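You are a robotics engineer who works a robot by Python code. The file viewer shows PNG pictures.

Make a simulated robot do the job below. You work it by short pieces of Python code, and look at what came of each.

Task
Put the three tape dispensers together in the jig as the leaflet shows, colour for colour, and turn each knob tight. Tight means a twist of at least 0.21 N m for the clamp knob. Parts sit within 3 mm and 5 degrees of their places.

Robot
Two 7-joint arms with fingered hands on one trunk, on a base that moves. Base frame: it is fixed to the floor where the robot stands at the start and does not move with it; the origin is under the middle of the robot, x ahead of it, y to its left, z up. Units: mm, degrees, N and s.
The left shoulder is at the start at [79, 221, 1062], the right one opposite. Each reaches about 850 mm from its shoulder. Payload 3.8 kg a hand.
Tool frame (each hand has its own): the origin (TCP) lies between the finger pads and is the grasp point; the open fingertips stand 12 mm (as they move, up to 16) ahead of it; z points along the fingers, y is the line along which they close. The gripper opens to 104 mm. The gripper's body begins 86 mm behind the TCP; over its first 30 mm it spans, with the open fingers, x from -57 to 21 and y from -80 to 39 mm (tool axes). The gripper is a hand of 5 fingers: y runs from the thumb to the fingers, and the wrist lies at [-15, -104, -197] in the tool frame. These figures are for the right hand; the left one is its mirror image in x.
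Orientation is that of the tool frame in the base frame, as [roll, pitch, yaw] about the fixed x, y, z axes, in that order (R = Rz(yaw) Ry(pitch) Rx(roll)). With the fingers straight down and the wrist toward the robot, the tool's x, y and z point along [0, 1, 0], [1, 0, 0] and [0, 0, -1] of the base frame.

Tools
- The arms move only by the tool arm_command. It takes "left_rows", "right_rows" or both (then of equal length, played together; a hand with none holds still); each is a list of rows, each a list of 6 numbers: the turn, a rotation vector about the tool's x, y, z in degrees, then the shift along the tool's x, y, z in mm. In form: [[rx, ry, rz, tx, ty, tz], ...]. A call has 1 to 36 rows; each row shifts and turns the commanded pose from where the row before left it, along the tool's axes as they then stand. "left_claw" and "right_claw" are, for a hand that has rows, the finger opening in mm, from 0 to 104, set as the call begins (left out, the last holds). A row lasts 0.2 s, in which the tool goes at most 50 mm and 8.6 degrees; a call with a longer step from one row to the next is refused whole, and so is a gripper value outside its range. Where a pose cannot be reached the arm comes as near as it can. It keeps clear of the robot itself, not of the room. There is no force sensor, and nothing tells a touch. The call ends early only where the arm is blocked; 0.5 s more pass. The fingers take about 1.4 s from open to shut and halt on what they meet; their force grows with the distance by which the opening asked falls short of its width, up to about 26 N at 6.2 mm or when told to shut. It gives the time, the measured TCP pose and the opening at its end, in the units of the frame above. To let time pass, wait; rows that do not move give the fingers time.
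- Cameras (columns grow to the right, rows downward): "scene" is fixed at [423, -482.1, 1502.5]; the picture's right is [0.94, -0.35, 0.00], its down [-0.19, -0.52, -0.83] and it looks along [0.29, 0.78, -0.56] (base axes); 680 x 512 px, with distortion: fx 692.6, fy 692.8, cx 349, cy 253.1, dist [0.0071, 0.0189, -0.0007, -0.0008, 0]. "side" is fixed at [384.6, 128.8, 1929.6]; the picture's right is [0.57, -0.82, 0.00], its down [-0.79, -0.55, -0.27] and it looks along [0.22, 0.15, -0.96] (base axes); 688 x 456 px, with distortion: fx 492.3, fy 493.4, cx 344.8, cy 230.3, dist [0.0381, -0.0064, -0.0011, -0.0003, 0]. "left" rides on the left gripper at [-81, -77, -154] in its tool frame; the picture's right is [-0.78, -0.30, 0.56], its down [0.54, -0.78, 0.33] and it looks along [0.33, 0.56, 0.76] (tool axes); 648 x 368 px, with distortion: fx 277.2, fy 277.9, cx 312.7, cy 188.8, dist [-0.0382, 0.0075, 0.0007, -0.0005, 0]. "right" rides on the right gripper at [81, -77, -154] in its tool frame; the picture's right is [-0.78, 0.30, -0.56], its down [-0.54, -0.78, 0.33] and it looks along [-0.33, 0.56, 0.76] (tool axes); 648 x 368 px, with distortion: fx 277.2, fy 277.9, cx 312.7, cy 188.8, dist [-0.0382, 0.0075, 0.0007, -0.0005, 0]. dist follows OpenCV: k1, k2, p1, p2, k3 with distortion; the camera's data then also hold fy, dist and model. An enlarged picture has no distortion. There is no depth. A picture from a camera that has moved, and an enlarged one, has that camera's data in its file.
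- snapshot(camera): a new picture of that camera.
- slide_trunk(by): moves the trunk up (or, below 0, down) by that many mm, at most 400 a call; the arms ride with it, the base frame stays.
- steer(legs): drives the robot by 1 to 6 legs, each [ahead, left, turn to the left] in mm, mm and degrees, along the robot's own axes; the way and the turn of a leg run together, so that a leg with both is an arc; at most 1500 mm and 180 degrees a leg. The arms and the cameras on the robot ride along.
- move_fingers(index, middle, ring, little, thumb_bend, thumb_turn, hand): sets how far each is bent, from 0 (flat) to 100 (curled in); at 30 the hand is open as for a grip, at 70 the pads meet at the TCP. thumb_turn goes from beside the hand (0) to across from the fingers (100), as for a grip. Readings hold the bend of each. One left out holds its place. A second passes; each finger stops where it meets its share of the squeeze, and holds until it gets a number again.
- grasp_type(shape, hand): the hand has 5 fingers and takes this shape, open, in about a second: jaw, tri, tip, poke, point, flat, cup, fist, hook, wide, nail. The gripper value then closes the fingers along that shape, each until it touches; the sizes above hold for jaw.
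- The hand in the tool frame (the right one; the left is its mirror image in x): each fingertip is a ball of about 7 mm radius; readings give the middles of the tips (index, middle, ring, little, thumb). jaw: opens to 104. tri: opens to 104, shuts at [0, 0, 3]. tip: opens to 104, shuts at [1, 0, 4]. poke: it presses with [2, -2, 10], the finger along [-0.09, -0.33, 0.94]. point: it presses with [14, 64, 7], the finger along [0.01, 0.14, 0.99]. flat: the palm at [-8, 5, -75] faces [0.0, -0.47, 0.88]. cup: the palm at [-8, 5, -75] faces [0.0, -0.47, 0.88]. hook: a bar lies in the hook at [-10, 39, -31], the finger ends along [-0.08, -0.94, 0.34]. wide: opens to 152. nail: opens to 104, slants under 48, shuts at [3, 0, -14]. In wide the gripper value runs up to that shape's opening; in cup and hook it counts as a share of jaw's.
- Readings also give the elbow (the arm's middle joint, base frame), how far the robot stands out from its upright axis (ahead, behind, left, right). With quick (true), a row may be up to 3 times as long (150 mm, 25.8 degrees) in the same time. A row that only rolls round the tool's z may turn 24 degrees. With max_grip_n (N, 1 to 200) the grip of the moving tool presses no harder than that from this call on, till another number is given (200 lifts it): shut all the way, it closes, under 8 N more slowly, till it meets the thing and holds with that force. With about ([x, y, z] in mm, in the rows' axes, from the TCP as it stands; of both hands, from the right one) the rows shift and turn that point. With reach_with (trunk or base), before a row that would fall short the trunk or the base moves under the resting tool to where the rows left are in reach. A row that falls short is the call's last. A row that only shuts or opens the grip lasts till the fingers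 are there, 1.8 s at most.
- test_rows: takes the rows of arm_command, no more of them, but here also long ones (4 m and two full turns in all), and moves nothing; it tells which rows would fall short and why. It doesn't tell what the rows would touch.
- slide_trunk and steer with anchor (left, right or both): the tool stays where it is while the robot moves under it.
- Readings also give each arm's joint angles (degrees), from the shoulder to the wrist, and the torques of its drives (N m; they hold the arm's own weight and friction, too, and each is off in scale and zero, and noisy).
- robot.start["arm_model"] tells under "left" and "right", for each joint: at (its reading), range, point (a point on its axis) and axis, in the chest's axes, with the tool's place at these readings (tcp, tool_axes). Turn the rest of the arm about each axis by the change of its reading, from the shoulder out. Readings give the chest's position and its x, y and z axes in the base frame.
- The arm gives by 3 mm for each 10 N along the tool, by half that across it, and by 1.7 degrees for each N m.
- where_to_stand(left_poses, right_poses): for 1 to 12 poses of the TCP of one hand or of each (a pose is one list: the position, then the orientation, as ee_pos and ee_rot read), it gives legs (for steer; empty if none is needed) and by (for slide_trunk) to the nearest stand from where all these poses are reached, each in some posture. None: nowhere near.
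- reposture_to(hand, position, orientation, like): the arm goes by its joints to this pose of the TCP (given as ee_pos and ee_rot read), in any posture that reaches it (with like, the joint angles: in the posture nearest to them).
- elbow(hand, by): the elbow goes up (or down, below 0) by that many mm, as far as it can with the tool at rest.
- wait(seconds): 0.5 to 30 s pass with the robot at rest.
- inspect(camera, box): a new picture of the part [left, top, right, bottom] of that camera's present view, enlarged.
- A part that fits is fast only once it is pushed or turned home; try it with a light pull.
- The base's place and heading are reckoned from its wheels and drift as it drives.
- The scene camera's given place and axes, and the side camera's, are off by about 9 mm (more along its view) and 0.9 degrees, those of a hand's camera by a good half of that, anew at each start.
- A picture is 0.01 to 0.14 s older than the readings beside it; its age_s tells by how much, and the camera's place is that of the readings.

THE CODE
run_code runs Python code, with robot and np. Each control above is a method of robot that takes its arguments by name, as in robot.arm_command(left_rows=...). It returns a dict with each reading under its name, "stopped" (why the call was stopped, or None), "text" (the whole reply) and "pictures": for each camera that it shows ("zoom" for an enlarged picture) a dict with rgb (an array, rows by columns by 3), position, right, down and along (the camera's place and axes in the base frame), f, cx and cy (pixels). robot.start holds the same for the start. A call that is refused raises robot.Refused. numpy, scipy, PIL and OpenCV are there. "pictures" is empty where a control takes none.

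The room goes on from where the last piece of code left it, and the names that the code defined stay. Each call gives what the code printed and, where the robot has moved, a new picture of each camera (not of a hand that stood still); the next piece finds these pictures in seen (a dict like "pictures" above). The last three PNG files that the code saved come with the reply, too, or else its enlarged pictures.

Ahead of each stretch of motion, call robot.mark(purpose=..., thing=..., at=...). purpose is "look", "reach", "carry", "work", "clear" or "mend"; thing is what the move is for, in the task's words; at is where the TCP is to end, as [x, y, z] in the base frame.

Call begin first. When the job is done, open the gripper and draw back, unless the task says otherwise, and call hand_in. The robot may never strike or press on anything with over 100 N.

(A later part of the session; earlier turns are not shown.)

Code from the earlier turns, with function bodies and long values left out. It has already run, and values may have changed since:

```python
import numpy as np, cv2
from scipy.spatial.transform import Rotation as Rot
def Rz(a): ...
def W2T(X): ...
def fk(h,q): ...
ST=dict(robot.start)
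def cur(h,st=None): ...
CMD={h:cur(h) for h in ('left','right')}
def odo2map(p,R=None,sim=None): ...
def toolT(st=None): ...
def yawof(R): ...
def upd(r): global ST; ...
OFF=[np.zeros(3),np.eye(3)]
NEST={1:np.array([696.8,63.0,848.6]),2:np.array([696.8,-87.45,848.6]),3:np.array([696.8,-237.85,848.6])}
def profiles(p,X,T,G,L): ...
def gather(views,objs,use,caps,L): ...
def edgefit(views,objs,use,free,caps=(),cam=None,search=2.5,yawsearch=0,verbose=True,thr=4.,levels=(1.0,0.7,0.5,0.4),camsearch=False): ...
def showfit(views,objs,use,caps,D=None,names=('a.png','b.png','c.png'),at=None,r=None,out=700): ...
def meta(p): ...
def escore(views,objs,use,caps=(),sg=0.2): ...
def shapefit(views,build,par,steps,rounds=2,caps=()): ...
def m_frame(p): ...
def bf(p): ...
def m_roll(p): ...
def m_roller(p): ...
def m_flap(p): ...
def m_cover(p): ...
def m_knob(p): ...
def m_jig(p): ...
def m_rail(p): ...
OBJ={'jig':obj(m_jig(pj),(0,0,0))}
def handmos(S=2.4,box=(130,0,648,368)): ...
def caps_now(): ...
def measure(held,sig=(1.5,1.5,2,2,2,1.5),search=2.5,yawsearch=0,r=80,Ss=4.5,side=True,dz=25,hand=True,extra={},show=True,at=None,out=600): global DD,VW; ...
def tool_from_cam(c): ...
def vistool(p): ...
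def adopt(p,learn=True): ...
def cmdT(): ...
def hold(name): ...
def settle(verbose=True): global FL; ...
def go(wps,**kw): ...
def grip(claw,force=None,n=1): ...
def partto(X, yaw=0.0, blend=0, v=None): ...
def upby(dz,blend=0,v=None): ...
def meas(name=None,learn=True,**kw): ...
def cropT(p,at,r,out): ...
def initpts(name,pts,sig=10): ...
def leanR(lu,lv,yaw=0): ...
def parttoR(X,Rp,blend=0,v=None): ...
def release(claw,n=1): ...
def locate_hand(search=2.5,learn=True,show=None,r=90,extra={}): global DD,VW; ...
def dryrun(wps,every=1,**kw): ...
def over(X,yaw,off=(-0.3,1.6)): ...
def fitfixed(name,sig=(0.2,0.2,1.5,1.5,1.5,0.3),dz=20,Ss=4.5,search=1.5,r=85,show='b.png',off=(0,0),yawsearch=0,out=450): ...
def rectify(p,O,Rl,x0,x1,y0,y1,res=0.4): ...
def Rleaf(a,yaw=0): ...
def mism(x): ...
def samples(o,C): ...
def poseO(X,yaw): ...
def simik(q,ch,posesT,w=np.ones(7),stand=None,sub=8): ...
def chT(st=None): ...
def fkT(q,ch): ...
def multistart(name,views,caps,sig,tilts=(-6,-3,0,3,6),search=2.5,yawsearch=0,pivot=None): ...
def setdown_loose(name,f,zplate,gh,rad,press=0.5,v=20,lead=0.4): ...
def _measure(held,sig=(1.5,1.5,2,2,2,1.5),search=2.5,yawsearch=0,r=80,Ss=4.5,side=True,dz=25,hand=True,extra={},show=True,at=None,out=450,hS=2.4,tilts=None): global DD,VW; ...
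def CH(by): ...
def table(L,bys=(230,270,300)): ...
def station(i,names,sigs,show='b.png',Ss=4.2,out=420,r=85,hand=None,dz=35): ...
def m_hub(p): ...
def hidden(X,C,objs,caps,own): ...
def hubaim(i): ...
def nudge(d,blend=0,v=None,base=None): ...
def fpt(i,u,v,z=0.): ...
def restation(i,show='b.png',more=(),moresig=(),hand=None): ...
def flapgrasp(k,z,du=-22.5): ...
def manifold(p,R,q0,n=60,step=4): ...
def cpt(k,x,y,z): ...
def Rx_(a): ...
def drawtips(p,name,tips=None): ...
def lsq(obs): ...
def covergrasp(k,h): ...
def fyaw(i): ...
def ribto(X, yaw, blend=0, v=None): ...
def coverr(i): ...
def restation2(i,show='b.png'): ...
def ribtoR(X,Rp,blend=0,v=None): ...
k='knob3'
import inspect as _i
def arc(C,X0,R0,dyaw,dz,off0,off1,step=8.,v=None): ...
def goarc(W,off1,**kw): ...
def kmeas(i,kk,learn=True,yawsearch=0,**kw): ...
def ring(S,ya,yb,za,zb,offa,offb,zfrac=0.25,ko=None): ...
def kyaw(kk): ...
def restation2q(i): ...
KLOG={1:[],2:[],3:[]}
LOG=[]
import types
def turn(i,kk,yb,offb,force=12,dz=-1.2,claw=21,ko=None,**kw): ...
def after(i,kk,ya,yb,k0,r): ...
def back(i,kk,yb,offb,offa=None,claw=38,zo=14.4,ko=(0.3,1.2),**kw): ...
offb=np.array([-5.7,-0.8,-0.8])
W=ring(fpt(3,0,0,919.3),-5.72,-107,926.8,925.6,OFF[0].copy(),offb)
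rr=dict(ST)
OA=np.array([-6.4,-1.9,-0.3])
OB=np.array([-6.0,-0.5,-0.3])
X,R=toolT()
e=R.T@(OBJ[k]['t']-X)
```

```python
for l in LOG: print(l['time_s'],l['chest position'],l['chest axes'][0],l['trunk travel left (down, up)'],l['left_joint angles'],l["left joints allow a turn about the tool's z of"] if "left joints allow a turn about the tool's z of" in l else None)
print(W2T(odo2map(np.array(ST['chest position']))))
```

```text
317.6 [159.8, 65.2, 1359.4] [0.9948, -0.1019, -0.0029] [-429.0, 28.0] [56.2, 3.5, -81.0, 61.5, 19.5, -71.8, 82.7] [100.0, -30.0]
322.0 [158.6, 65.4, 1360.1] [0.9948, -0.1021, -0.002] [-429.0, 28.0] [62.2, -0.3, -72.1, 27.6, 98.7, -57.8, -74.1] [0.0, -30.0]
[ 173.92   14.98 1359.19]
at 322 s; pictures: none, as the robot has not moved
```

```python
def cycle(i,kk,ya,yb,OA,OB,**kw):
    back(i,kk,ya,OA,offa=OB.copy(),zo=13.8)
    X,R=toolT(); e=R.T@(OBJ[kk]['t']-X)
    if np.hypot(e[0]-0.3,e[1]-1.7)>2.3: print('OFF CENTRE'); return False
    k0=kyaw(kk); y0=yawof(R); turn(i,kk,yb,OB,dz=-1.3,**kw)
    lag=(kyaw(kk)-k0-(yawof(toolT()[1])-y0)+180)%360-180
    if abs(lag)>7: print('LAG',lag); return False
    return True
OA=np.array([-6.2,-1.7,-0.7]); OB=np.array([-6.0,-0.8,-0.3])
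for n in range(2):
    if not cycle(3,k,-6,-106,OA,OB): break
```

```text
rows 16 t 326.3 meas-cmd [-4.4  -1.03 -1.15] [-0.2   0.06 -0.08] gap 38.0 q [57.5, 3.4, -83.4, 61.3, 21.1, -72.0, 85.5] elbow [468.8, 243.9, 1202.7]
   expected tool [ 695.08 -238.34  926.04] yaw -6.00 | camera data - exp [-1.29  0.45 -0.35] reading - exp [ 1.92  0.13 -0.45]
   torques [14.87, -2.46, 5.66, 2.64, -0.81, -0.15, 0.05] elbowT [ 522.   99. 1202.]
frame [ 696.49 -237.94  850.8 ] yaw -0.81 cover [ 695.83 -237.24  906.05]
fit: inliers 1145 of 1318 rms 0.16; left/knob3 117 of 123; scene/knob3 94 of 94
   knob3 t [ 696.37 -237.76  911.72] yaw 95.67 lean [ 0.24 -0.14] moved [ 0.15  0.24  1.24 -0.12  0.18 -0.52] sd [0.51 0.58 1.03 0.27 0.23 0.38]
   cam [ 0.03  0.01  0.02  0.08 -0.16 -0.  ] sd [0.04 0.04 0.03 0.12 0.18 0.21]
vision tool [ 695.06 -238.28  924.99] yaw -5.90 tilt [0.2  0.03] off [-6.23 -1.65 -1.74] [-0.05  0.09 -0.17]
knob-stud [-0.12  0.18 -7.58] z 911.72 in tool [ 0.64  1.2  13.28]
knob turned 1.2
rows 15 t 330.3 meas-cmd [-4.72 -3.21 -0.11] [-0.25 -0.11 -0.18] gap 25.0 q [62.0, 3.5, -75.9, 34.6, 99.8, -54.5, -68.7] elbow [480.5, 244.0, 1226.0]
   expected tool [ 696.72 -236.03  923.69] yaw -106.00 | camera data - exp [ 1.66 -0.43  1.51] reading - exp [ 0.55 -2.67  0.19]
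   torques [17.22, -1.64, 4.43, 2.54, 0.35, 0.47, -0.05] elbowT [ 533.   95. 1225.]
frame [ 696.26 -237.9   850.79] yaw -1.16 cover [ 695.81 -236.91  905.98]
fit: inliers 1006 of 1208 rms 0.17; left/knob3 66 of 69; scene/knob3 43 of 43; side/knob3 56 of 60
   knob3 t [ 696.19 -237.51  911.88] yaw -3.03 lean [-0.17  0.61] moved [-0.61 -0.16  1.4  -0.07  0.39  0.16] sd [0.65 0.57 1.14 0.17 0.17 0.2 ]
   cam [-0.02 -0.01  0.01 -0.06  0.05 -0.06] sd [0.07 0.07 0.05 0.25 0.26 0.18]
vision tool [ 696.23 -236.42  925.23] yaw -105.90 tilt [ 0.04 -0.29] off [-6.36 -1.32  1.24] [-0.32 -0.03 -0.07]
knob-stud [-0.07  0.39 -7.42] z 911.88 in tool [ 0.23  1.   13.36]
turned: hand -100.0 knob -98.7 tips [[-8.8, 17.8, 3.7], [8.9, 18.0, 3.6]] [0.2, -20.3, 2.9]
rows 15 t 334.6 meas-cmd [-3.68 -1.67 -2.29] [-0.02  0.03 -0.38] gap 39.4 q [59.8, 3.3, -87.3, 60.7, 24.4, -71.0, 87.2] elbow [473.2, 245.1, 1214.9]
   expected tool [ 695.04 -238.07  925.68] yaw -6.00 | camera data - exp [-1.4  -0.11 -0.29] reading - exp [ 2.43 -0.68 -1.59]
   torques [15.39, -2.54, 5.86, 2.37, -0.65, 0.03, 0.0] elbowT [ 526.   98. 1214.]
frame [ 696.27 -237.58  850.78] yaw -1.32 cover [ 695.58 -236.66  906.08]
fit: inliers 1137 of 1323 rms 0.16; left/knob3 117 of 123; scene/knob3 86 of 89
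   knob3 t [ 696.12 -237.25  911.39] yaw -3.05 lean [ 0.77 -0.14] moved [ 0.15  0.77 -0.03 -0.15  0.34 -0.48] sd [0.53 0.54 1.03 0.27 0.24 0.37]
   cam [ 0.02  0.    0.02  0.05 -0.13 -0.04] sd [0.04 0.04 0.03 0.12 0.18 0.21]
vision tool [ 694.75 -238.86  924.6 ] yaw -6.16 tilt [0.17 0.28] off [-6.25 -2.54 -1.77] [-0.01 -0.11 -0.23]
knob-stud [-0.15  0.34 -7.91] z 911.39 in tool [ 1.69  1.15 13.22]
knob turned -0.0
rows 15 t 338.7 meas-cmd [-5.21 -0.89  0.58] [-0.01 -0.11 -0.34] gap 25.9 q [62.7, 2.6, -77.2, 32.5, 101.8, -54.7, -69.9] elbow [482.1, 236.2, 1230.2]
   expected tool [ 696.51 -235.67  923.3 ] yaw -106.00 | camera data - exp [1.32 1.17 0.43] reading - exp [ 0.73 -0.31  0.88]
   torques [17.24, -0.55, 4.67, 2.15, 0.22, 1.11, -0.16] elbowT [ 532.   87. 1229.]
frame [ 696.69 -237.47  850.78] yaw -1.39 cover [ 696.3 -236.5  906.1]
fit: inliers 1028 of 1208 rms 0.17; left/knob3 70 of 72; scene/knob3 38 of 39; side/knob3 53 of 54
   knob3 t [ 696.7  -237.17  911.72] yaw -100.11 lean [0.01 0.48] moved [-0.48  0.02  2.78  0.01  0.3   0.33] sd [0.69 0.56 1.22 0.17 0.18 0.22]
   cam [-0.03 -0.01  0.01 -0.05  0.09  0.02] sd [0.07 0.06 0.05 0.23 0.26 0.19]
vision tool [ 696.77 -235.5   924.39] yaw -106.13 tilt [-0.06 -0.04] off [-5.8  -0.55  0.78] [-0.06 -0.07 -0.36]
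knob-stud [ 0.01  0.3  -7.58] z 911.72 in tool [ 0.41  1.62 12.66]
turned: hand -100.0 knob -97.1 tips [[-8.7, 18.2, 3.4], [8.5, 18.4, 2.4]] [-1.0, -19.6, 2.7]
at 339 s; pictures: scene, side, a.png
```

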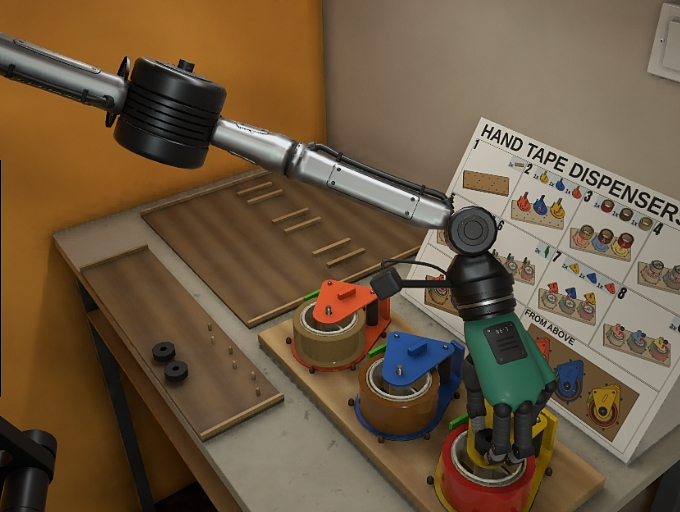

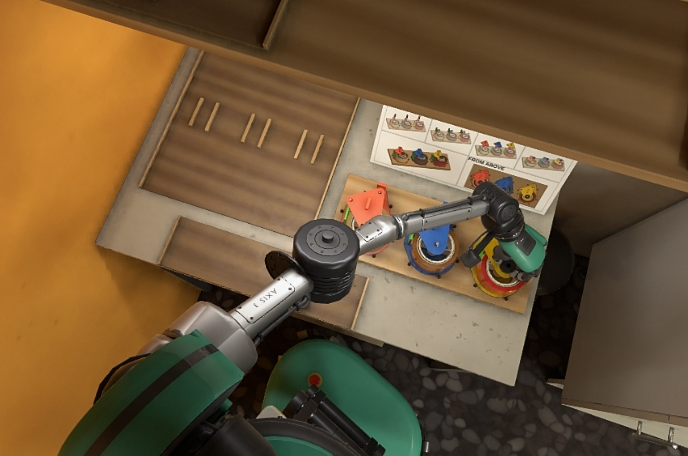

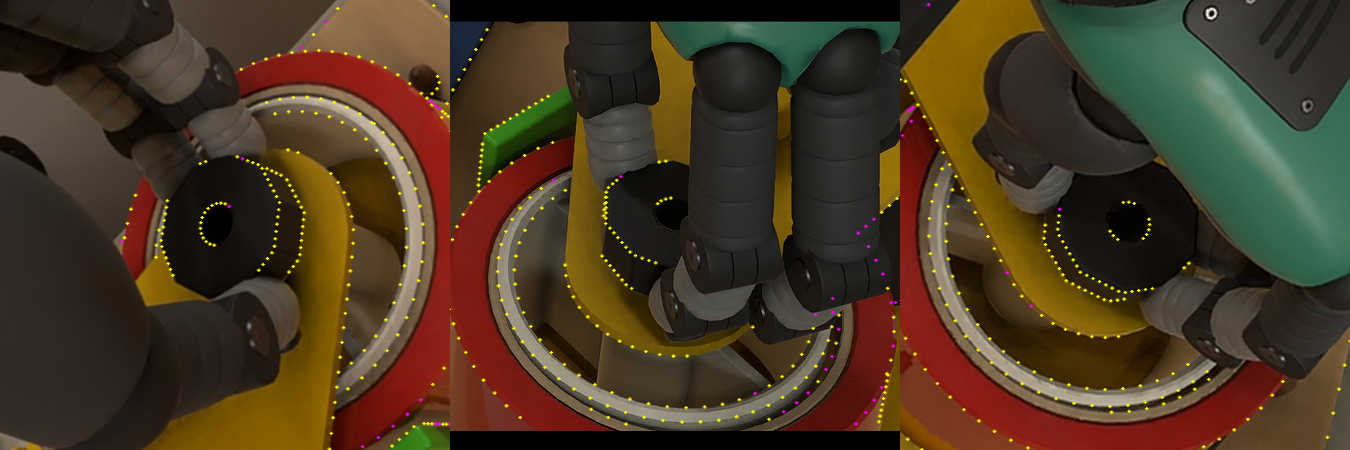

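```python
def cycle(i,kk,ya,yb,OA,OB,dz=-0.7,**kw):
    back(i,kk,ya,OA,offa=OB.copy(),zo=13.8)
    X,R=toolT(); e=R.T@(OBJ[kk]['t']-X)
    if np.hypot(e[0]-0.3,e[1]-1.7)>2.3: print('OFF CENTRE'); return False
    k0=kyaw(kk); y0=yawof(R); turn(i,kk,yb,OB,dz=dz,**kw)
    lag=(kyaw(kk)-k0-(yawof(toolT()[1])-y0)+180)%360-180
    if abs(lag)>6: print('LAG',lag); return False
    return True
OA=np.array([-6.2,-2.0,-1.5]); OB=np.array([-6.0,-0.8,-0.3])
for n in range(2):
    if not cycle(3,k,-7,-106,OA,OB): break
```

```text
rows 15 t 343.0 meas-cmd [-3.76 -1.12 -0.74] [ 0.15 -0.13 -0.17] gap 37.5 q [62.2, 3.8, -90.8, 61.5, 27.4, -70.1, 88.6] elbow [477.1, 243.4, 1221.9]
   expected tool [ 695.46 -237.62  925.52] yaw -7.00 | camera data - exp [-0.12  0.16  0.3 ] reading - exp [2.59 0.15 0.76]
   torques [15.25, -2.22, 5.78, 1.97, -0.71, -0.01, 0.02] elbowT [ 530.   96. 1221.]
frame [ 696.94 -237.29  850.78] yaw -1.35 cover [ 696.22 -236.28  906.09]
fit: inliers 1168 of 1351 rms 0.17; left/knob3 121 of 124; scene/knob3 97 of 102
   knob3 t [ 696.8  -236.93  911.15] yaw -98.73 lean [ 0.34 -0.07] moved [ 0.07  0.34  1.38 -0.15  0.36 -0.58] sd [0.54 0.58 1.   0.27 0.23 0.37]
   cam [ 0.03  0.01  0.02  0.05 -0.17 -0.  ] sd [0.04 0.04 0.03 0.12 0.18 0.21]
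vision tool [ 695.47 -238.46  926.48] yaw -6.71 tilt [0.25 0.25] off [-5.96 -2.8  -0.55] [ 0.25 -0.23 -0.07]
knob-stud [-0.15  0.36 -8.15] z 911.15 in tool [ 1.6   1.08 15.34]
knob turned 1.4
rows 15 t 347.1 meas-cmd [-6.08 -2.36  0.51] [-0.05 -0.24 -0.28] gap 23.7 q [63.3, 3.7, -79.3, 34.2, 104.0, -54.1, -69.5] elbow [482.8, 244.7, 1232.2]
   expected tool [ 697.18 -235.38  925.78] yaw -106.00 | camera data - exp [-1.27  0.7  -1.1 ] reading - exp [-0.51 -1.48  0.81]
   torques [17.88, -0.71, 5.59, 1.61, 0.45, 0.77, -0.14] elbowT [ 536.   95. 1231.]
frame [ 697.85 -236.72  850.77] yaw -1.75 cover [ 697.57 -236.09  906.56]
fit: inliers 1065 of 1234 rms 0.18; left/knob3 51 of 56; scene/knob3 36 of 36; side/knob3 46 of 46
   knob3 t [ 698.02 -236.79  911.62] yaw 161.85 lean [0.02 0.13] moved [-0.13  0.02 -0.14  0.17 -0.06  0.47] sd [0.72 0.59 1.19 0.18 0.18 0.24]
   cam [-0.02  0.01 -0.    0.04  0.09  0.07] sd [0.07 0.06 0.05 0.24 0.27 0.19]
vision tool [ 696.11 -235.28  926.84] yaw -106.21 tilt [-0.23 -0.36] off [-7.05 -1.01  0.76] [-0.15 -0.12 -0.28]
knob-stud [ 0.17 -0.06 -7.68] z 911.62 in tool [ 2.29  0.81 15.22]
turned: hand -99.5 knob -99.4 tips [[-8.7, 17.2, 2.9], [8.4, 18.5, 4.2]] [-1.4, -20.2, 3.5]
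rows 15 t 351.5 meas-cmd [-6.47 -1.47 -0.63] [ 0.14 -0.07 -0.49] gap 38.1 q [64.3, 4.1, -94.1, 61.9, 30.4, -69.1, 89.9] elbow [480.3, 242.7, 1229.5]
   expected tool [ 696.63 -236.88  925.42] yaw -7.00 | camera data - exp [-2.    0.83 -0.09] reading - exp [-0.11  0.58  0.87]
   torques [15.67, -1.53, 6.39, 1.89, -0.68, -0.17, 0.09] elbowT [ 533.   94. 1229.]
frame [ 698.   -236.13  850.78] yaw -1.87 cover [ 697.34 -235.62  906.2 ]
fit: inliers 1171 of 1367 rms 0.17; left/knob3 111 of 118; scene/knob3 93 of 93
   knob3 t [ 697.91 -236.13  910.77] yaw 161.93 lean [ 0.54 -0.27] moved [ 0.26  0.54  0.08 -0.1  -0.01 -0.84] sd [0.51 0.57 1.04 0.28 0.23 0.38]
   cam [ 0.03  0.01  0.02  0.05 -0.14  0.  ] sd [0.04 0.03 0.03 0.12 0.18 0.2 ]
vision tool [ 695.42 -237.41  926.19] yaw -7.05 tilt [-0.04  0.36] off [-7.21 -2.86 -0.73] [ 0.18  0.02 -0.33]
knob-stud [-0.1  -0.01 -8.53] z 910.77 in tool [ 1.48  2.34 15.42]
knob turned 0.1
rows 15 t 355.6 meas-cmd [-6.06 -1.57 -2.4 ] [-0.02 -0.08 -0.24] gap 25.3 q [64.1, 4.0, -82.1, 34.4, 106.5, -53.0, -69.5] elbow [481.7, 245.3, 1231.4]
   expected tool [ 698.24 -234.22  925.49] yaw -106.00 | camera data - exp [-0.8   1.33 -0.97] reading - exp [-0.28 -0.73 -2.1 ]
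   torques [18.02, -0.34, 5.08, 1.36, 0.22, 0.84, -0.14] elbowT [ 535.   96. 1230.]
frame [ 697.69 -236.4   850.81] yaw -1.90 cover [ 697.47 -235.58  906.16]
fit: inliers 1092 of 1250 rms 0.17; left/knob3 57 of 57; scene/knob3 32 of 32; side/knob3 49 of 52
   knob3 t [ 697.86 -236.37  910.91] yaw 64.15 lean [0.   0.36] moved [-0.36  0.01  1.17  0.18  0.03  0.14] sd [0.74 0.59 1.25 0.17 0.18 0.25]
   cam [-0.01  0.01  0.    0.03  0.03  0.  ] sd [0.07 0.06 0.05 0.25 0.25 0.18]
vision tool [ 697.32 -234.37  925.6 ] yaw -105.92 tilt [-0.   -0.24] off [-6.84 -1.2  -0.19] [-0.05 -0.04 -0.24]
knob-stud [ 0.18  0.03 -8.39] z 910.91 in tool [ 1.06  1.72 14.69]
turned: hand -98.9 knob -97.8 tips [[-10.2, 17.4, 2.5], [9.5, 18.5, 3.8]] [-1.4, -19.3, 1.7]
at 356 s; pictures: scene, side, a.png
```

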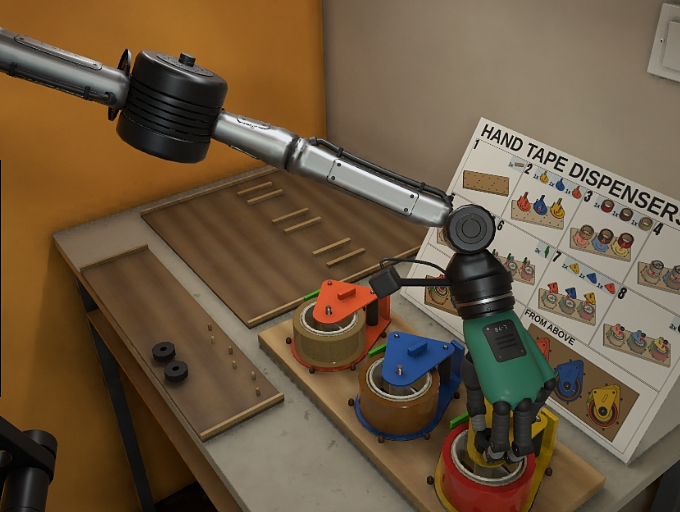

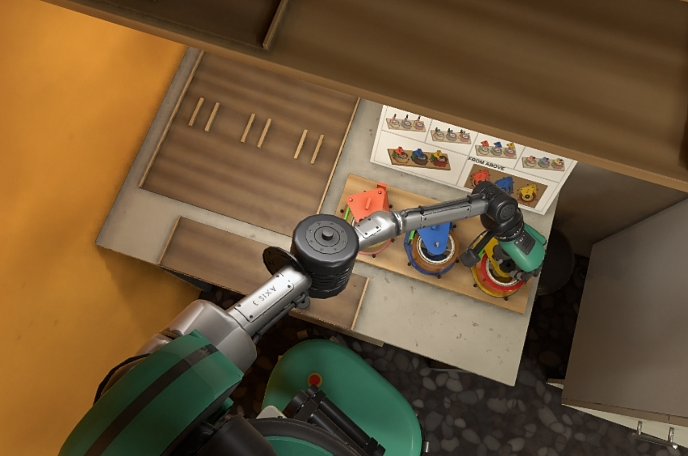

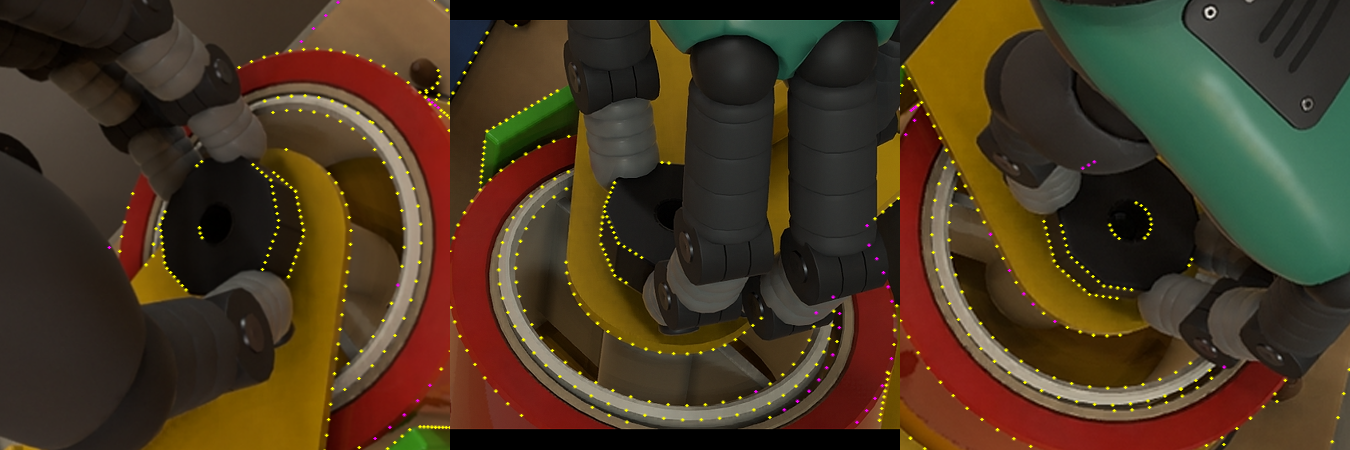

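```python
print(NEST)
for kk,o in OBJ.items(): print(kk,np.round(o['t'],1),len(o['prims']))
```

```text
{1: array([696.65,  62.97, 850.35]), 2: array([696.66, -87.44, 850.35]), 3: array([ 696.54, -237.99,  850.35])}
jig [0. 0. 0.] 22
frameB [697.7 -87.  850.5] 7
frameY [ 697.7 -236.4  850.8] 7
frameR [695.6  62.9 850.3] 7
rollBrown [696.7 -87.  853.6] 2
rollRed [ 697.8 -237.4  854. ] 2
rollTan [695.8  62.9 853.3] 2
hub1 [696.   62.3 856. ] 6
rol1 [771.7  63.3 853. ] 2
flap1 [735.7 118.3 852.8] 3
knob1 [503.3 197.5 836.3] 2
hub2 [697.4 -87.3 856.2] 6
rol2 [773.6 -87.6 853.2] 2
flap2 [737.8 -32.1 853.1] 3
knob2 [500.2 149.8 836.3] 2
hub3 [ 697.6 -235.9  856.6] 6
rol3 [ 774.  -239.1  853.6] 2
flap3 [ 739.7 -183.2  853.3] 3
knob3 [ 697.9 -236.4  910.9] 2
coverY [ 697.5 -235.6  906.2] 5
coverB [698.3 -86.3 905.3] 5
coverR [696.   62.2 905.2] 5
leaf [864.4 110.6 833.7] 1
at 356 s; pictures: none, as the robot has not moved
```

```python
def turn(i,kk,yb,offb,force=12,dz=-1.2,claw=21,ko=None,pull=0.6,**kw):
    X,R=toolT(); ya=yawof(R); S=fpt(i,0,0,919.3); S[:2]+=pull*(NEST[i][:2]-S[:2]); offa=OFF[0].copy(); k0=kyaw(kk)
    W=ring(S,ya,yb,X[2],X[2]+dz,offa,offb,ko=ko)
    a=dict(wmax=8.4,acc=20,pre=1); a.update(kw)
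    r=goarc(W,offb,claw=claw,grip=force,**a)
    after(i,kk,ya,yb,k0,r)
OA=np.array([-6.6,-2.6,-0.7]); OB=np.array([-6.5,-1.0,-0.3])
print(cycle(3,k,-8,-106,OA,OB,dz=-1.0))
```

```text
rows 15 t 359.8 meas-cmd [-4.01 -1.85 -1.63] [ 0.05 -0.02 -0.25] gap 39.4 q [67.0, 4.2, -98.8, 62.0, 34.0, -66.7, 91.7] elbow [488.5, 244.9, 1239.4]
   expected tool [ 696.46 -236.53  924.71] yaw -8.00 | camera data - exp [ 0.51  0.68 -0.23] reading - exp [ 2.7  -0.01 -0.93]
   torques [15.19, -1.95, 6.44, 0.91, -0.64, -0.13, 0.03] elbowT [ 541.   94. 1238.]
frame [ 698.   -236.08  850.82] yaw -1.92 cover [ 697.36 -235.5   906.12]
fit: inliers 1175 of 1372 rms 0.17; left/knob3 117 of 123; scene/knob3 96 of 97
   knob3 t [ 697.91 -236.03  910.39] yaw 65.10 lean [ 0.77 -0.36] moved [ 0.36  0.77  0.95 -0.09  0.04 -0.52] sd [0.5  0.51 0.99 0.27 0.23 0.37]
   cam [ 0.01  0.02  0.02  0.08 -0.1   0.09] sd [0.04 0.03 0.03 0.11 0.18 0.19]
vision tool [ 696.87 -236.48  924.65] yaw -7.85 tilt [-0.04  0.12] off [-6.22 -2.43 -0.76] [ 0.05  0.03 -0.09]
knob-stud [-0.09  0.04 -8.91] z 910.39 in tool [ 0.55  0.99 14.27]
knob turned 0.9
rows 15 t 363.7 meas-cmd [-5.73 -1.77 -1.07] [-0.25  0.03 -0.  ] gap 25.2 q [64.7, 3.5, -84.4, 33.3, 109.4, -52.4, -70.4] elbow [481.7, 239.5, 1235.0]
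   expected tool [ 697.36 -235.32  923.65] yaw -106.00 | camera data - exp [ 0.51  0.16 -0.19] reading - exp [ 0.52 -0.96 -0.77]
   torques [17.62, -1.25, 4.87, 1.32, 0.32, 0.29, 0.01] elbowT [ 533.   91. 1234.]
frame [ 696.9  -236.31  850.81] yaw -1.74 cover [ 697.22 -236.33  905.79]
fit: inliers 1015 of 1229 rms 0.18; left/knob3 68 of 69; scene/knob3 28 of 34; side/knob3 52 of 53
   knob3 t [ 697.39 -237.04  910.96] yaw -30.63 lean [ 0.31 -0.56] moved [ 0.55  0.32  2.42  0.49 -0.72  0.57] sd [0.72 0.59 1.3  0.18 0.22 0.27]
   cam [-0.03  0.02 -0.01  0.06  0.13  0.03] sd [0.07 0.07 0.06 0.24 0.25 0.2 ]
vision tool [ 697.1  -235.52  923.76] yaw -105.99 tilt [-0.11 -0.34] off [-6.7  -1.27 -0.19] [-0.3   0.04 -0.08]
knob-stud [ 0.49 -0.72 -8.34] z 910.96 in tool [ 0.7   1.3  12.81]
turned: hand -98.1 knob -95.7 tips [[-8.5, 18.2, 3.6], [9.5, 19.0, 3.9]] [-1.3, -18.7, 1.6]
True
at 364 s; pictures: scene, side, a.png
```

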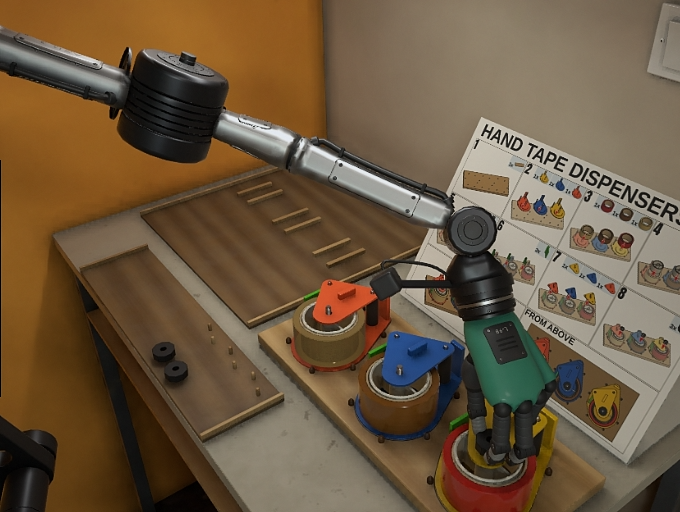

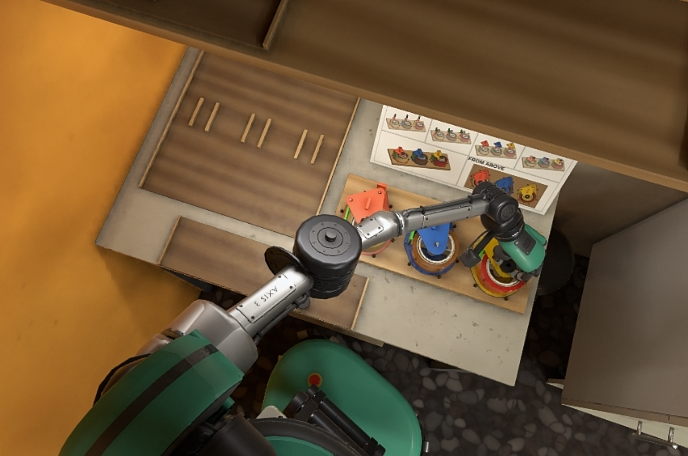

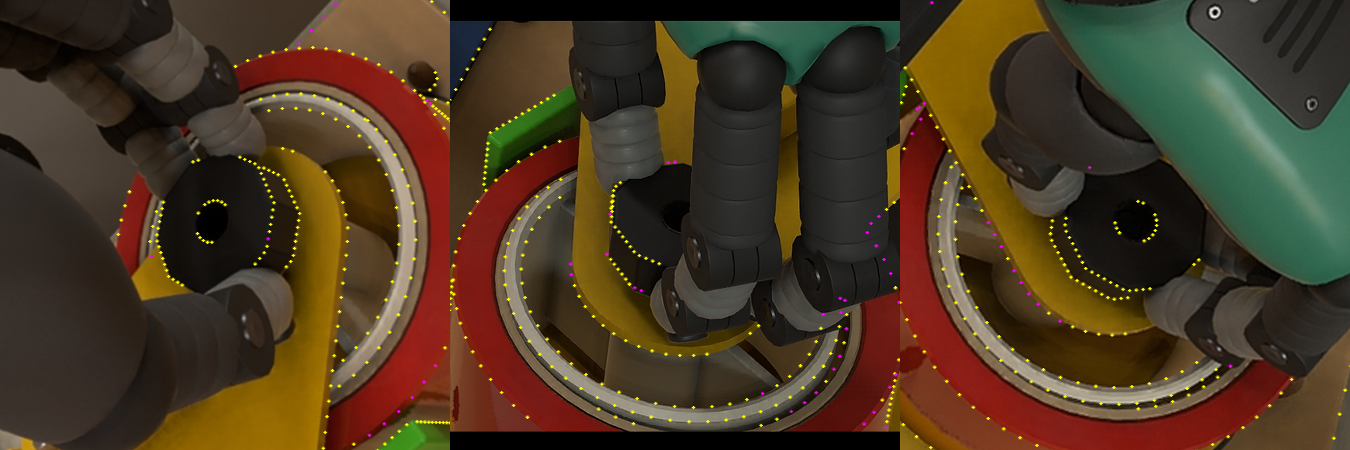

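```python
print(cycle(3,k,-9,-106,OA,OB,dz=-0.8))
```

```text
rows 15 t 368.0 meas-cmd [-5.02 -0.33 -0.27] [ 0.23 -0.19 -0.2 ] gap 38.8 q [69.5, 4.1, -102.9, 62.8, 36.8, -65.4, 93.0] elbow [490.7, 243.5, 1248.1]
   expected tool [ 695.67 -236.42  924.76] yaw -9.00 | camera data - exp [-0.97  0.71 -0.  ] reading - exp [2.16 1.73 0.43]
   torques [15.47, -1.59, 5.95, 0.67, -0.78, -0.15, 0.02] elbowT [ 543.   92. 1247.]
frame [ 697.8  -236.92  850.78] yaw -1.00 cover [ 697.03 -236.65  906.03]
fit: inliers 1150 of 1367 rms 0.16; left/knob3 119 of 123; scene/knob3 110 of 112
   knob3 t [ 697.81 -237.17  909.98] yaw -28.40 lean [ 0.33 -0.23] moved [ 0.25  0.33  2.23  0.01 -0.25 -0.97] sd [0.55 0.58 0.94 0.28 0.22 0.37]
   cam [ 0.03 -0.01  0.01  0.02 -0.13 -0.07] sd [0.04 0.03 0.03 0.11 0.18 0.19]
vision tool [ 695.39 -236.05  924.68] yaw -8.97 tilt [0.2  0.48] off [-6.97 -2.32 -0.77] [ 0.21 -0.01 -0.06]
knob-stud [ 0.01 -0.25 -9.32] z 909.98 in tool [-0.87  2.53 14.7 ]
knob turned 2.2
rows 15 t 372.2 meas-cmd [-6.25 -1.93  0.9 ] [ 0.21 -0.02 -0.37] gap 25.3 q [65.5, 3.1, -86.5, 32.5, 111.7, -52.4, -71.2] elbow [483.6, 238.8, 1239.9]
   expected tool [ 697.28 -235.65  923.88] yaw -106.00 | camera data - exp [ 1.62  0.66 -0.74] reading - exp [-0.02 -0.96  1.2 ]
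   torques [16.9, -1.18, 4.32, 1.3, 0.46, 0.14, -0.02] elbowT [ 535.   90. 1239.]
frame [ 696.61 -237.47  850.76] yaw -1.44 cover [ 696.35 -236.42  905.79]
fit: inliers 1051 of 1229 rms 0.16; left/knob3 70 of 70; scene/knob3 44 of 44; side/knob3 54 of 55
   knob3 t [ 696.53 -237.    910.2 ] yaw -124.38 lean [-0.11  0.38] moved [-0.38 -0.1   1.05 -0.09  0.47  0.22] sd [0.67 0.56 1.15 0.15 0.17 0.22]
   cam [-0.02  0.03  0.01  0.05  0.07  0.09] sd [0.07 0.06 0.05 0.22 0.25 0.19]
vision tool [ 697.66 -235.44  924.42] yaw -106.22 tilt [-0.24 -0.09] off [-6.19 -0.68  0.24] [ 0.06  0.19 -0.27]
knob-stud [-0.09  0.47 -9.1 ] z 910.20 in tool [-0.6   1.78 14.23]
turned: hand -97.2 knob -96.0 tips [[-9.1, 19.0, 4.2], [8.2, 18.8, 3.5]] [-0.1, -18.8, 3.0]
True
at 372 s; pictures: scene, side, a.png
```

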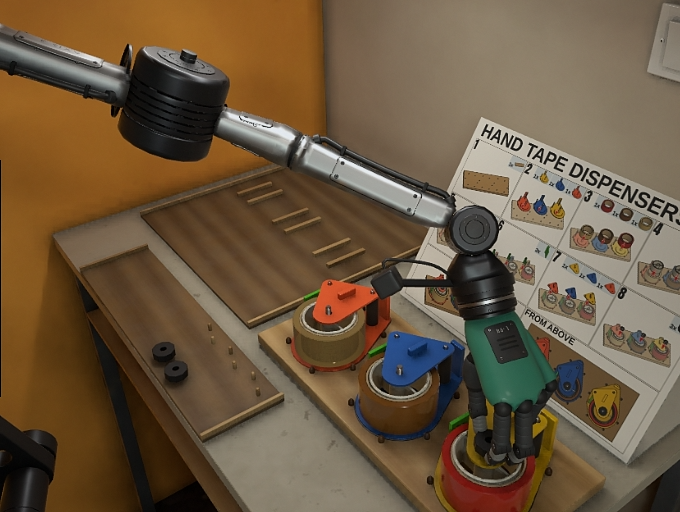

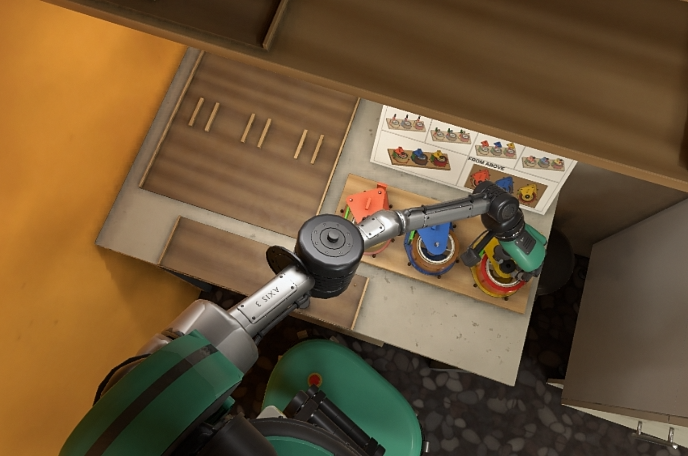

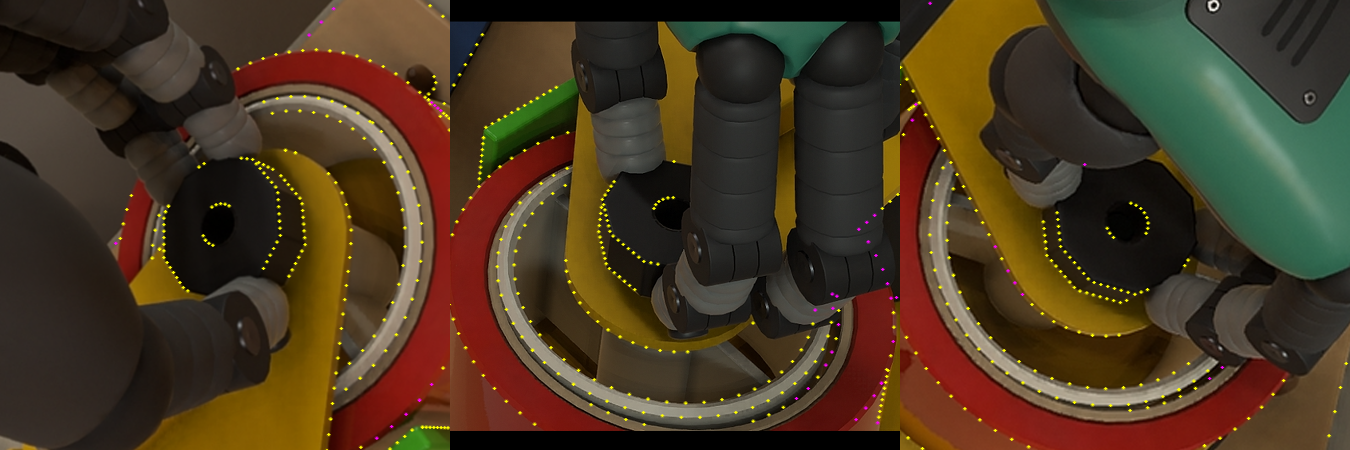

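```python
print(cycle(3,k,-9,-106,OA,OB,dz=-0.8))
```

```text
rows 15 t 376.5 meas-cmd [-4.87 -1.25 -2.12] [ 0.08 -0.01 -0.18] gap 37.8 q [71.9, 3.6, -107.1, 63.0, 39.7, -63.5, 95.5] elbow [496.3, 242.4, 1259.6]
   expected tool [ 695.38 -237.58  924.  ] yaw -9.00 | camera data - exp [-0.72 -0.14 -1.09] reading - exp [ 2.04  0.81 -1.42]
   torques [15.7, -0.74, 6.17, 0.49, -0.66, -0.08, -0.01] elbowT [ 548.   89. 1259.]
frame [ 696.7  -237.11  850.76] yaw -1.61 cover [ 696.21 -235.99  906.04]
fit: inliers 1144 of 1345 rms 0.17; left/knob3 117 of 126; scene/knob3 97 of 100
   knob3 t [ 696.58 -236.8   909.76] yaw -123.64 lean [ 0.2  -0.04] moved [ 0.05  0.2   0.73 -0.12  0.31 -0.44] sd [0.51 0.58 1.01 0.27 0.23 0.38]
   cam [ 0.02  0.02  0.01  0.06 -0.1   0.07] sd [0.05 0.04 0.03 0.11 0.18 0.2 ]
vision tool [ 695.09 -236.31  923.09] yaw -9.01 tilt [ 0.24 -0.04] off [-7.23 -1.46 -1.61] [ 0.09 -0.05 -0.28]
knob-stud [-0.12  0.31 -9.54] z 909.76 in tool [-0.26  1.49 13.34]
knob turned 0.7
rows 15 t 380.4 meas-cmd [-5.75 -0.93  0.19] [-0.11  0.05 -0.09] gap 23.9 q [65.8, 3.3, -88.1, 32.8, 113.7, -51.7, -71.1] elbow [488.8, 241.9, 1235.6]
   expected tool [ 696.84 -235.73  922.29] yaw -106.00 | camera data - exp [-0.61  0.22  1.21] reading - exp [ 0.74 -0.14  0.49]
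   torques [15.38, -0.86, 3.88, 0.75, 0.12, -0.09, -0.07] elbowT [ 541.   91. 1235.]
frame [ 695.86 -237.4   850.76] yaw -1.54 cover [ 695.74 -236.73  905.86]
fit: inliers 1048 of 1210 rms 0.17; left/knob3 64 of 65; scene/knob3 46 of 47; side/knob3 49 of 51
   knob3 t [ 695.93 -237.57  909.76] yaw 140.96 lean [-0.03  0.26] moved [-0.26 -0.02  1.6   0.07 -0.17 -0.01] sd [0.68 0.58 1.1  0.16 0.17 0.21]
   cam [-0.02  0.03  0.01  0.1   0.07 -0.01] sd [0.07 0.06 0.05 0.21 0.25 0.19]
vision tool [ 696.62 -235.95  923.44] yaw -105.88 tilt [-0.47 -0.25] off [-6.65 -1.27  0.85] [-0.29  0.32 -0.16]
knob-stud [ 0.07 -0.17 -9.54] z 909.76 in tool [-0.13  1.67 13.7 ]
turned: hand -96.9 knob -95.4 tips [[-7.6, 20.5, 4.2], [10.4, 18.1, 3.8]] [-0.1, -18.4, 3.1]
True
at 380 s; pictures: scene, side, a.png
```

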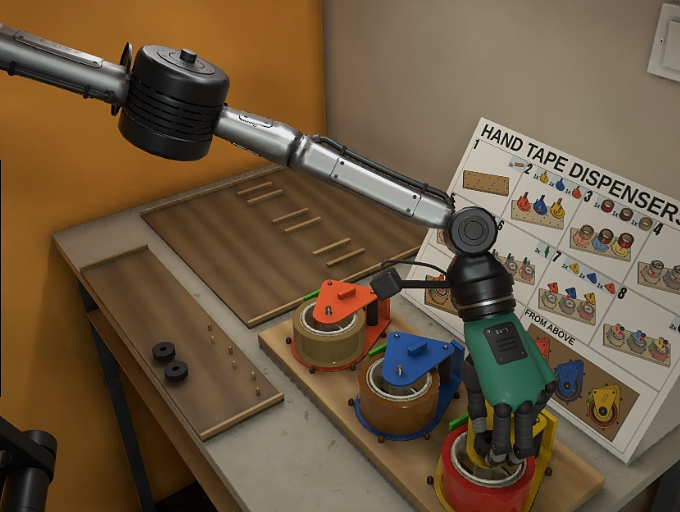

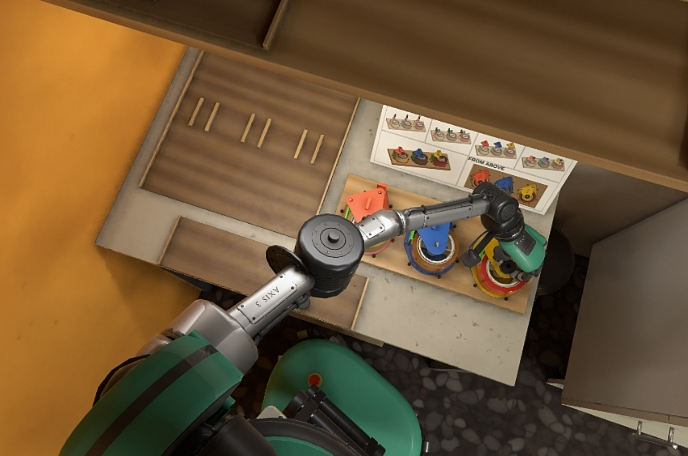

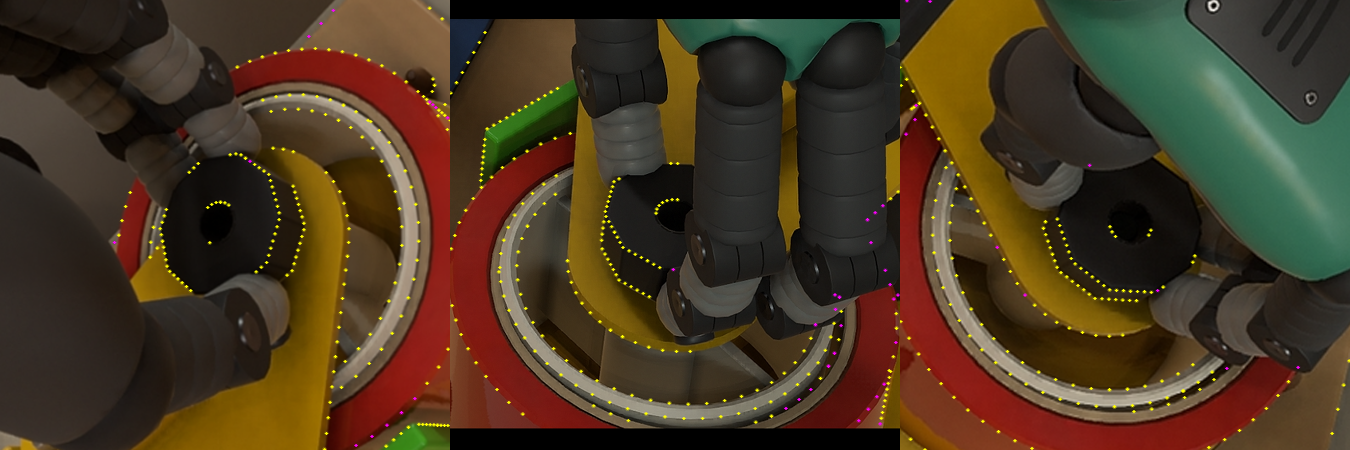

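```python
OA=np.array([-6.8,-1.9,-1.1])
print(cycle(3,k,-9,-106,OA,OB,dz=-0.6))
```

```text
rows 15 t 384.6 meas-cmd [-6.83 -1.49  0.53] [ 0.18 -0.12 -0.07] gap 37.5 q [72.8, 3.1, -108.2, 63.1, 40.5, -63.8, 96.3] elbow [496.2, 237.5, 1260.7]
   expected tool [ 694.63 -237.51  923.56] yaw -9.00 | camera data - exp [-2.29  0.29  1.12] reading - exp [0.08 0.4  1.63]
   torques [15.29, -1.33, 6.14, -0.11, -0.68, -0.28, -0.02] elbowT [ 546.   85. 1260.]
frame [ 696.05 -237.54  850.76] yaw -1.33 cover [ 695.52 -236.7   906.04]
fit: inliers 1146 of 1330 rms 0.16; left/knob3 116 of 123; scene/knob3 101 of 102
   knob3 t [ 695.94 -237.32  909.35] yaw 141.22 lean [ 0.89 -0.23] moved [ 0.22  0.89  0.26 -0.12  0.21 -0.41] sd [0.53 0.5  0.97 0.28 0.24 0.38]
   cam [ 0.02  0.01  0.02  0.08 -0.14  0.05] sd [0.05 0.03 0.03 0.11 0.18 0.2 ]
vision tool [ 694.12 -237.65  924.4 ] yaw -8.86 tilt [0.58 0.2 ] off [-7.25 -2.17 -0.26] [ 0.07 -0.17 -0.02]
knob-stud [-0.12  0.21 -9.95] z 909.35 in tool [ 0.52  1.61 15.07]
knob turned 0.3
rows 15 t 388.6 meas-cmd [-5.35  0.11 -1.32] [-0.13  0.13  0.07] gap 25.1 q [66.0, 3.3, -88.2, 32.8, 113.7, -51.9, -71.0] elbow [487.8, 239.1, 1241.2]
   expected tool [ 696.58 -235.9   923.8 ] yaw -106.00 | camera data - exp [ 0.88  1.54 -1.29] reading - exp [ 1.42  0.74 -1.02]
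   torques [15.47, -1.21, 4.63, 1.55, 0.59, -0.48, -0.02] elbowT [ 539.   89. 1240.]
frame [ 696.61 -236.33  850.77] yaw -2.48 cover [ 696.26 -236.35  906.75]
fit: inliers 1031 of 1254 rms 0.18; left/knob3 70 of 73; scene/knob3 42 of 42; side/knob3 51 of 52
   knob3 t [ 696.62 -236.13  909.73] yaw 47.70 lean [0.23 0.43] moved [-0.43  0.25  3.62  0.01  0.2   0.38] sd [0.67 0.57 1.27 0.17 0.18 0.22]
   cam [-0.01  0.02  0.01  0.05  0.05  0.08] sd [0.07 0.06 0.05 0.24 0.26 0.19]
vision tool [ 697.36 -235.35  924.16] yaw -105.91 tilt [-0.39 -0.13] off [-5.91 -0.25  0.06] [-0.17  0.16  0.07]
knob-stud [ 0.01  0.2  -9.57] z 909.73 in tool [-0.41  0.89 14.44]
turned: hand -97.0 knob -93.5 tips [[-7.8, 19.2, 3.9], [8.1, 17.0, 2.8]] [-1.0, -20.3, 2.4]
True
at 389 s; pictures: scene, side, a.png
```

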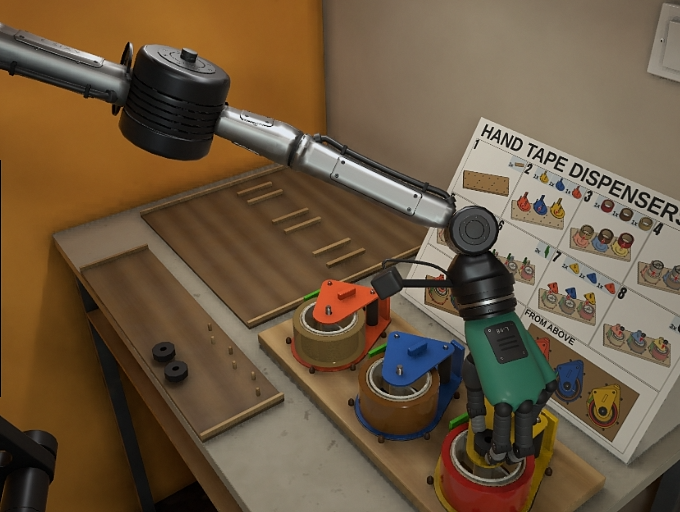

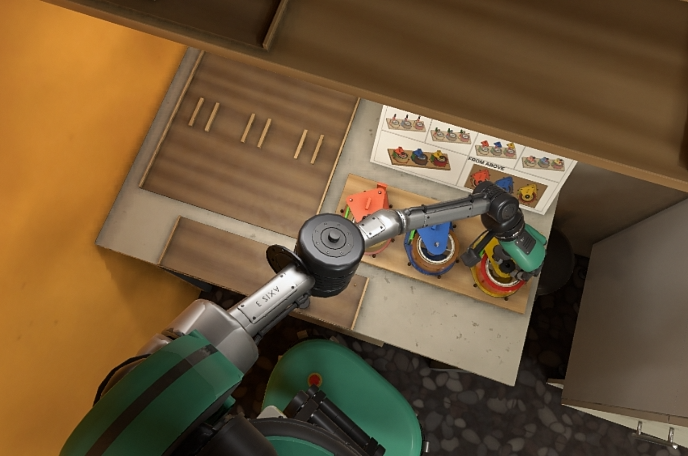

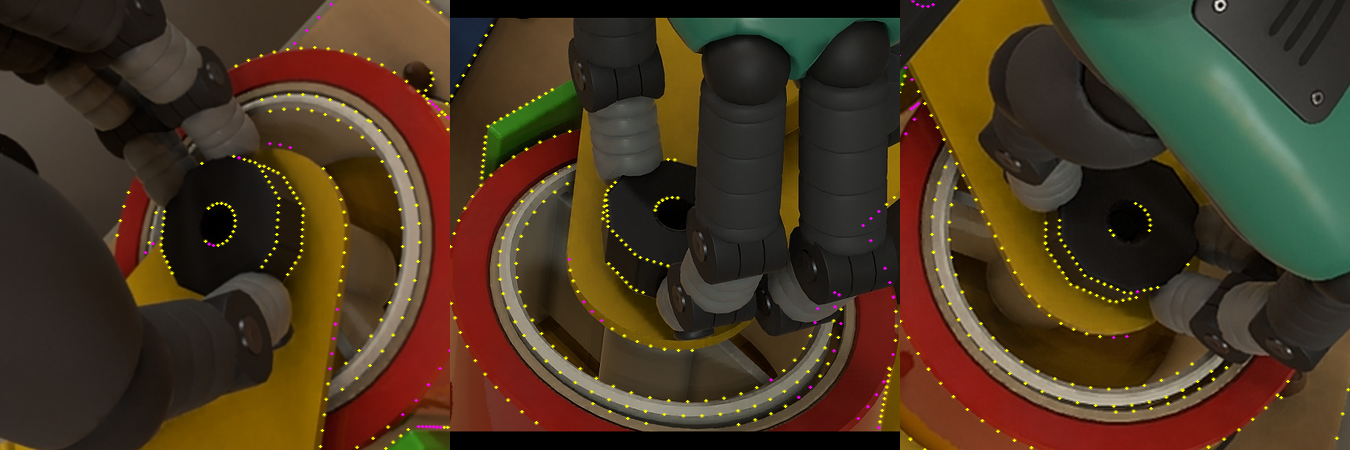

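```python
def wtorque(q,tau):
    x,R,ps,axs=fk('left',np.array(q,float))
    A=(R.T@axs[4:7].T).T          # wrist axes in the tool frame
    tw=np.linalg.solve(A,np.array(tau[4:7]))
    return tw,A,R.T@(ps[4:7]-x).T
tw,A,pp=wtorque(ST['left_joint angles'],ST['left_joint torques']); print(A,pp.T)
rw=np.array([-15,104,197.]); rh=rw/np.linalg.norm(rw)
for l in LOG:
    tw,A,_=wtorque(l['left_joint angles'],l['left_joint torques']); print(l['time_s'],l['left_finger_gap'],np.round(tw,2),'along r %.3f'%(tw@rh),'J7',l['left_joint torques'][6])
T7=[]
for n in range(6):
    r=robot.snapshot(camera='side'); T7.append(r.get('left_joint torques'))
print(T7)
```

```text
[[-0.74 -0.58 -0.34]
 [-0.33  0.76 -0.57]
 [ 0.   -0.6  -0.8 ]] [[-150.9  -232.88 -272.8 ]
 [  15.02 -104.37 -197.21]
 [  15.    -71.34 -153.36]]
317.6 39.0 [-0.91  0.01 -0.11] along r -0.030 J7 0.08
322.0 24.3 [-0.5   0.43 -0.2 ] along r 0.059 J7 -0.1
326.3 38.0 [-0.85  0.14 -0.17] along r -0.027 J7 0.05
330.3 25.0 [-0.6   0.24 -0.12] along r 0.047 J7 -0.05
334.6 39.4 [-0.69  0.   -0.  ] along r 0.046 J7 0.0
338.7 25.9 [-0.74  0.82 -0.42] along r 0.062 J7 -0.16
343.0 37.5 [-0.76  0.01 -0.03] along r 0.027 J7 0.02
347.1 23.7 [-0.88  0.48 -0.18] along r 0.119 J7 -0.14
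351.5 38.1 [-0.76  0.08 -0.18] along r -0.065 J7 0.09
355.6 25.3 [-0.65  0.61 -0.28] along r 0.078 J7 -0.14
359.8 39.4 [-0.71  0.07 -0.09] along r 0.001 J7 0.03
363.7 25.2 [-0.47  0.11 -0.09] along r -0.001 J7 0.01
368.0 38.8 [-0.87  0.07 -0.08] along r 0.022 J7 0.02
372.2 25.3 [-0.61 -0.04  0.05] along r 0.070 J7 -0.02
376.5 37.8 [-0.74  0.01  0.  ] along r 0.058 J7 -0.01
380.4 23.9 [-0.17 -0.08  0.15] along r 0.104 J7 -0.07
384.6 37.5 [-0.77  0.17 -0.1 ] along r 0.040 J7 -0.02
388.6 25.1 [-0.57 -0.55  0.44] along r 0.170 J7 -0.02
[None, None, None, None, None, None]
at 389 s; pictures: none, as the robot has not moved
```

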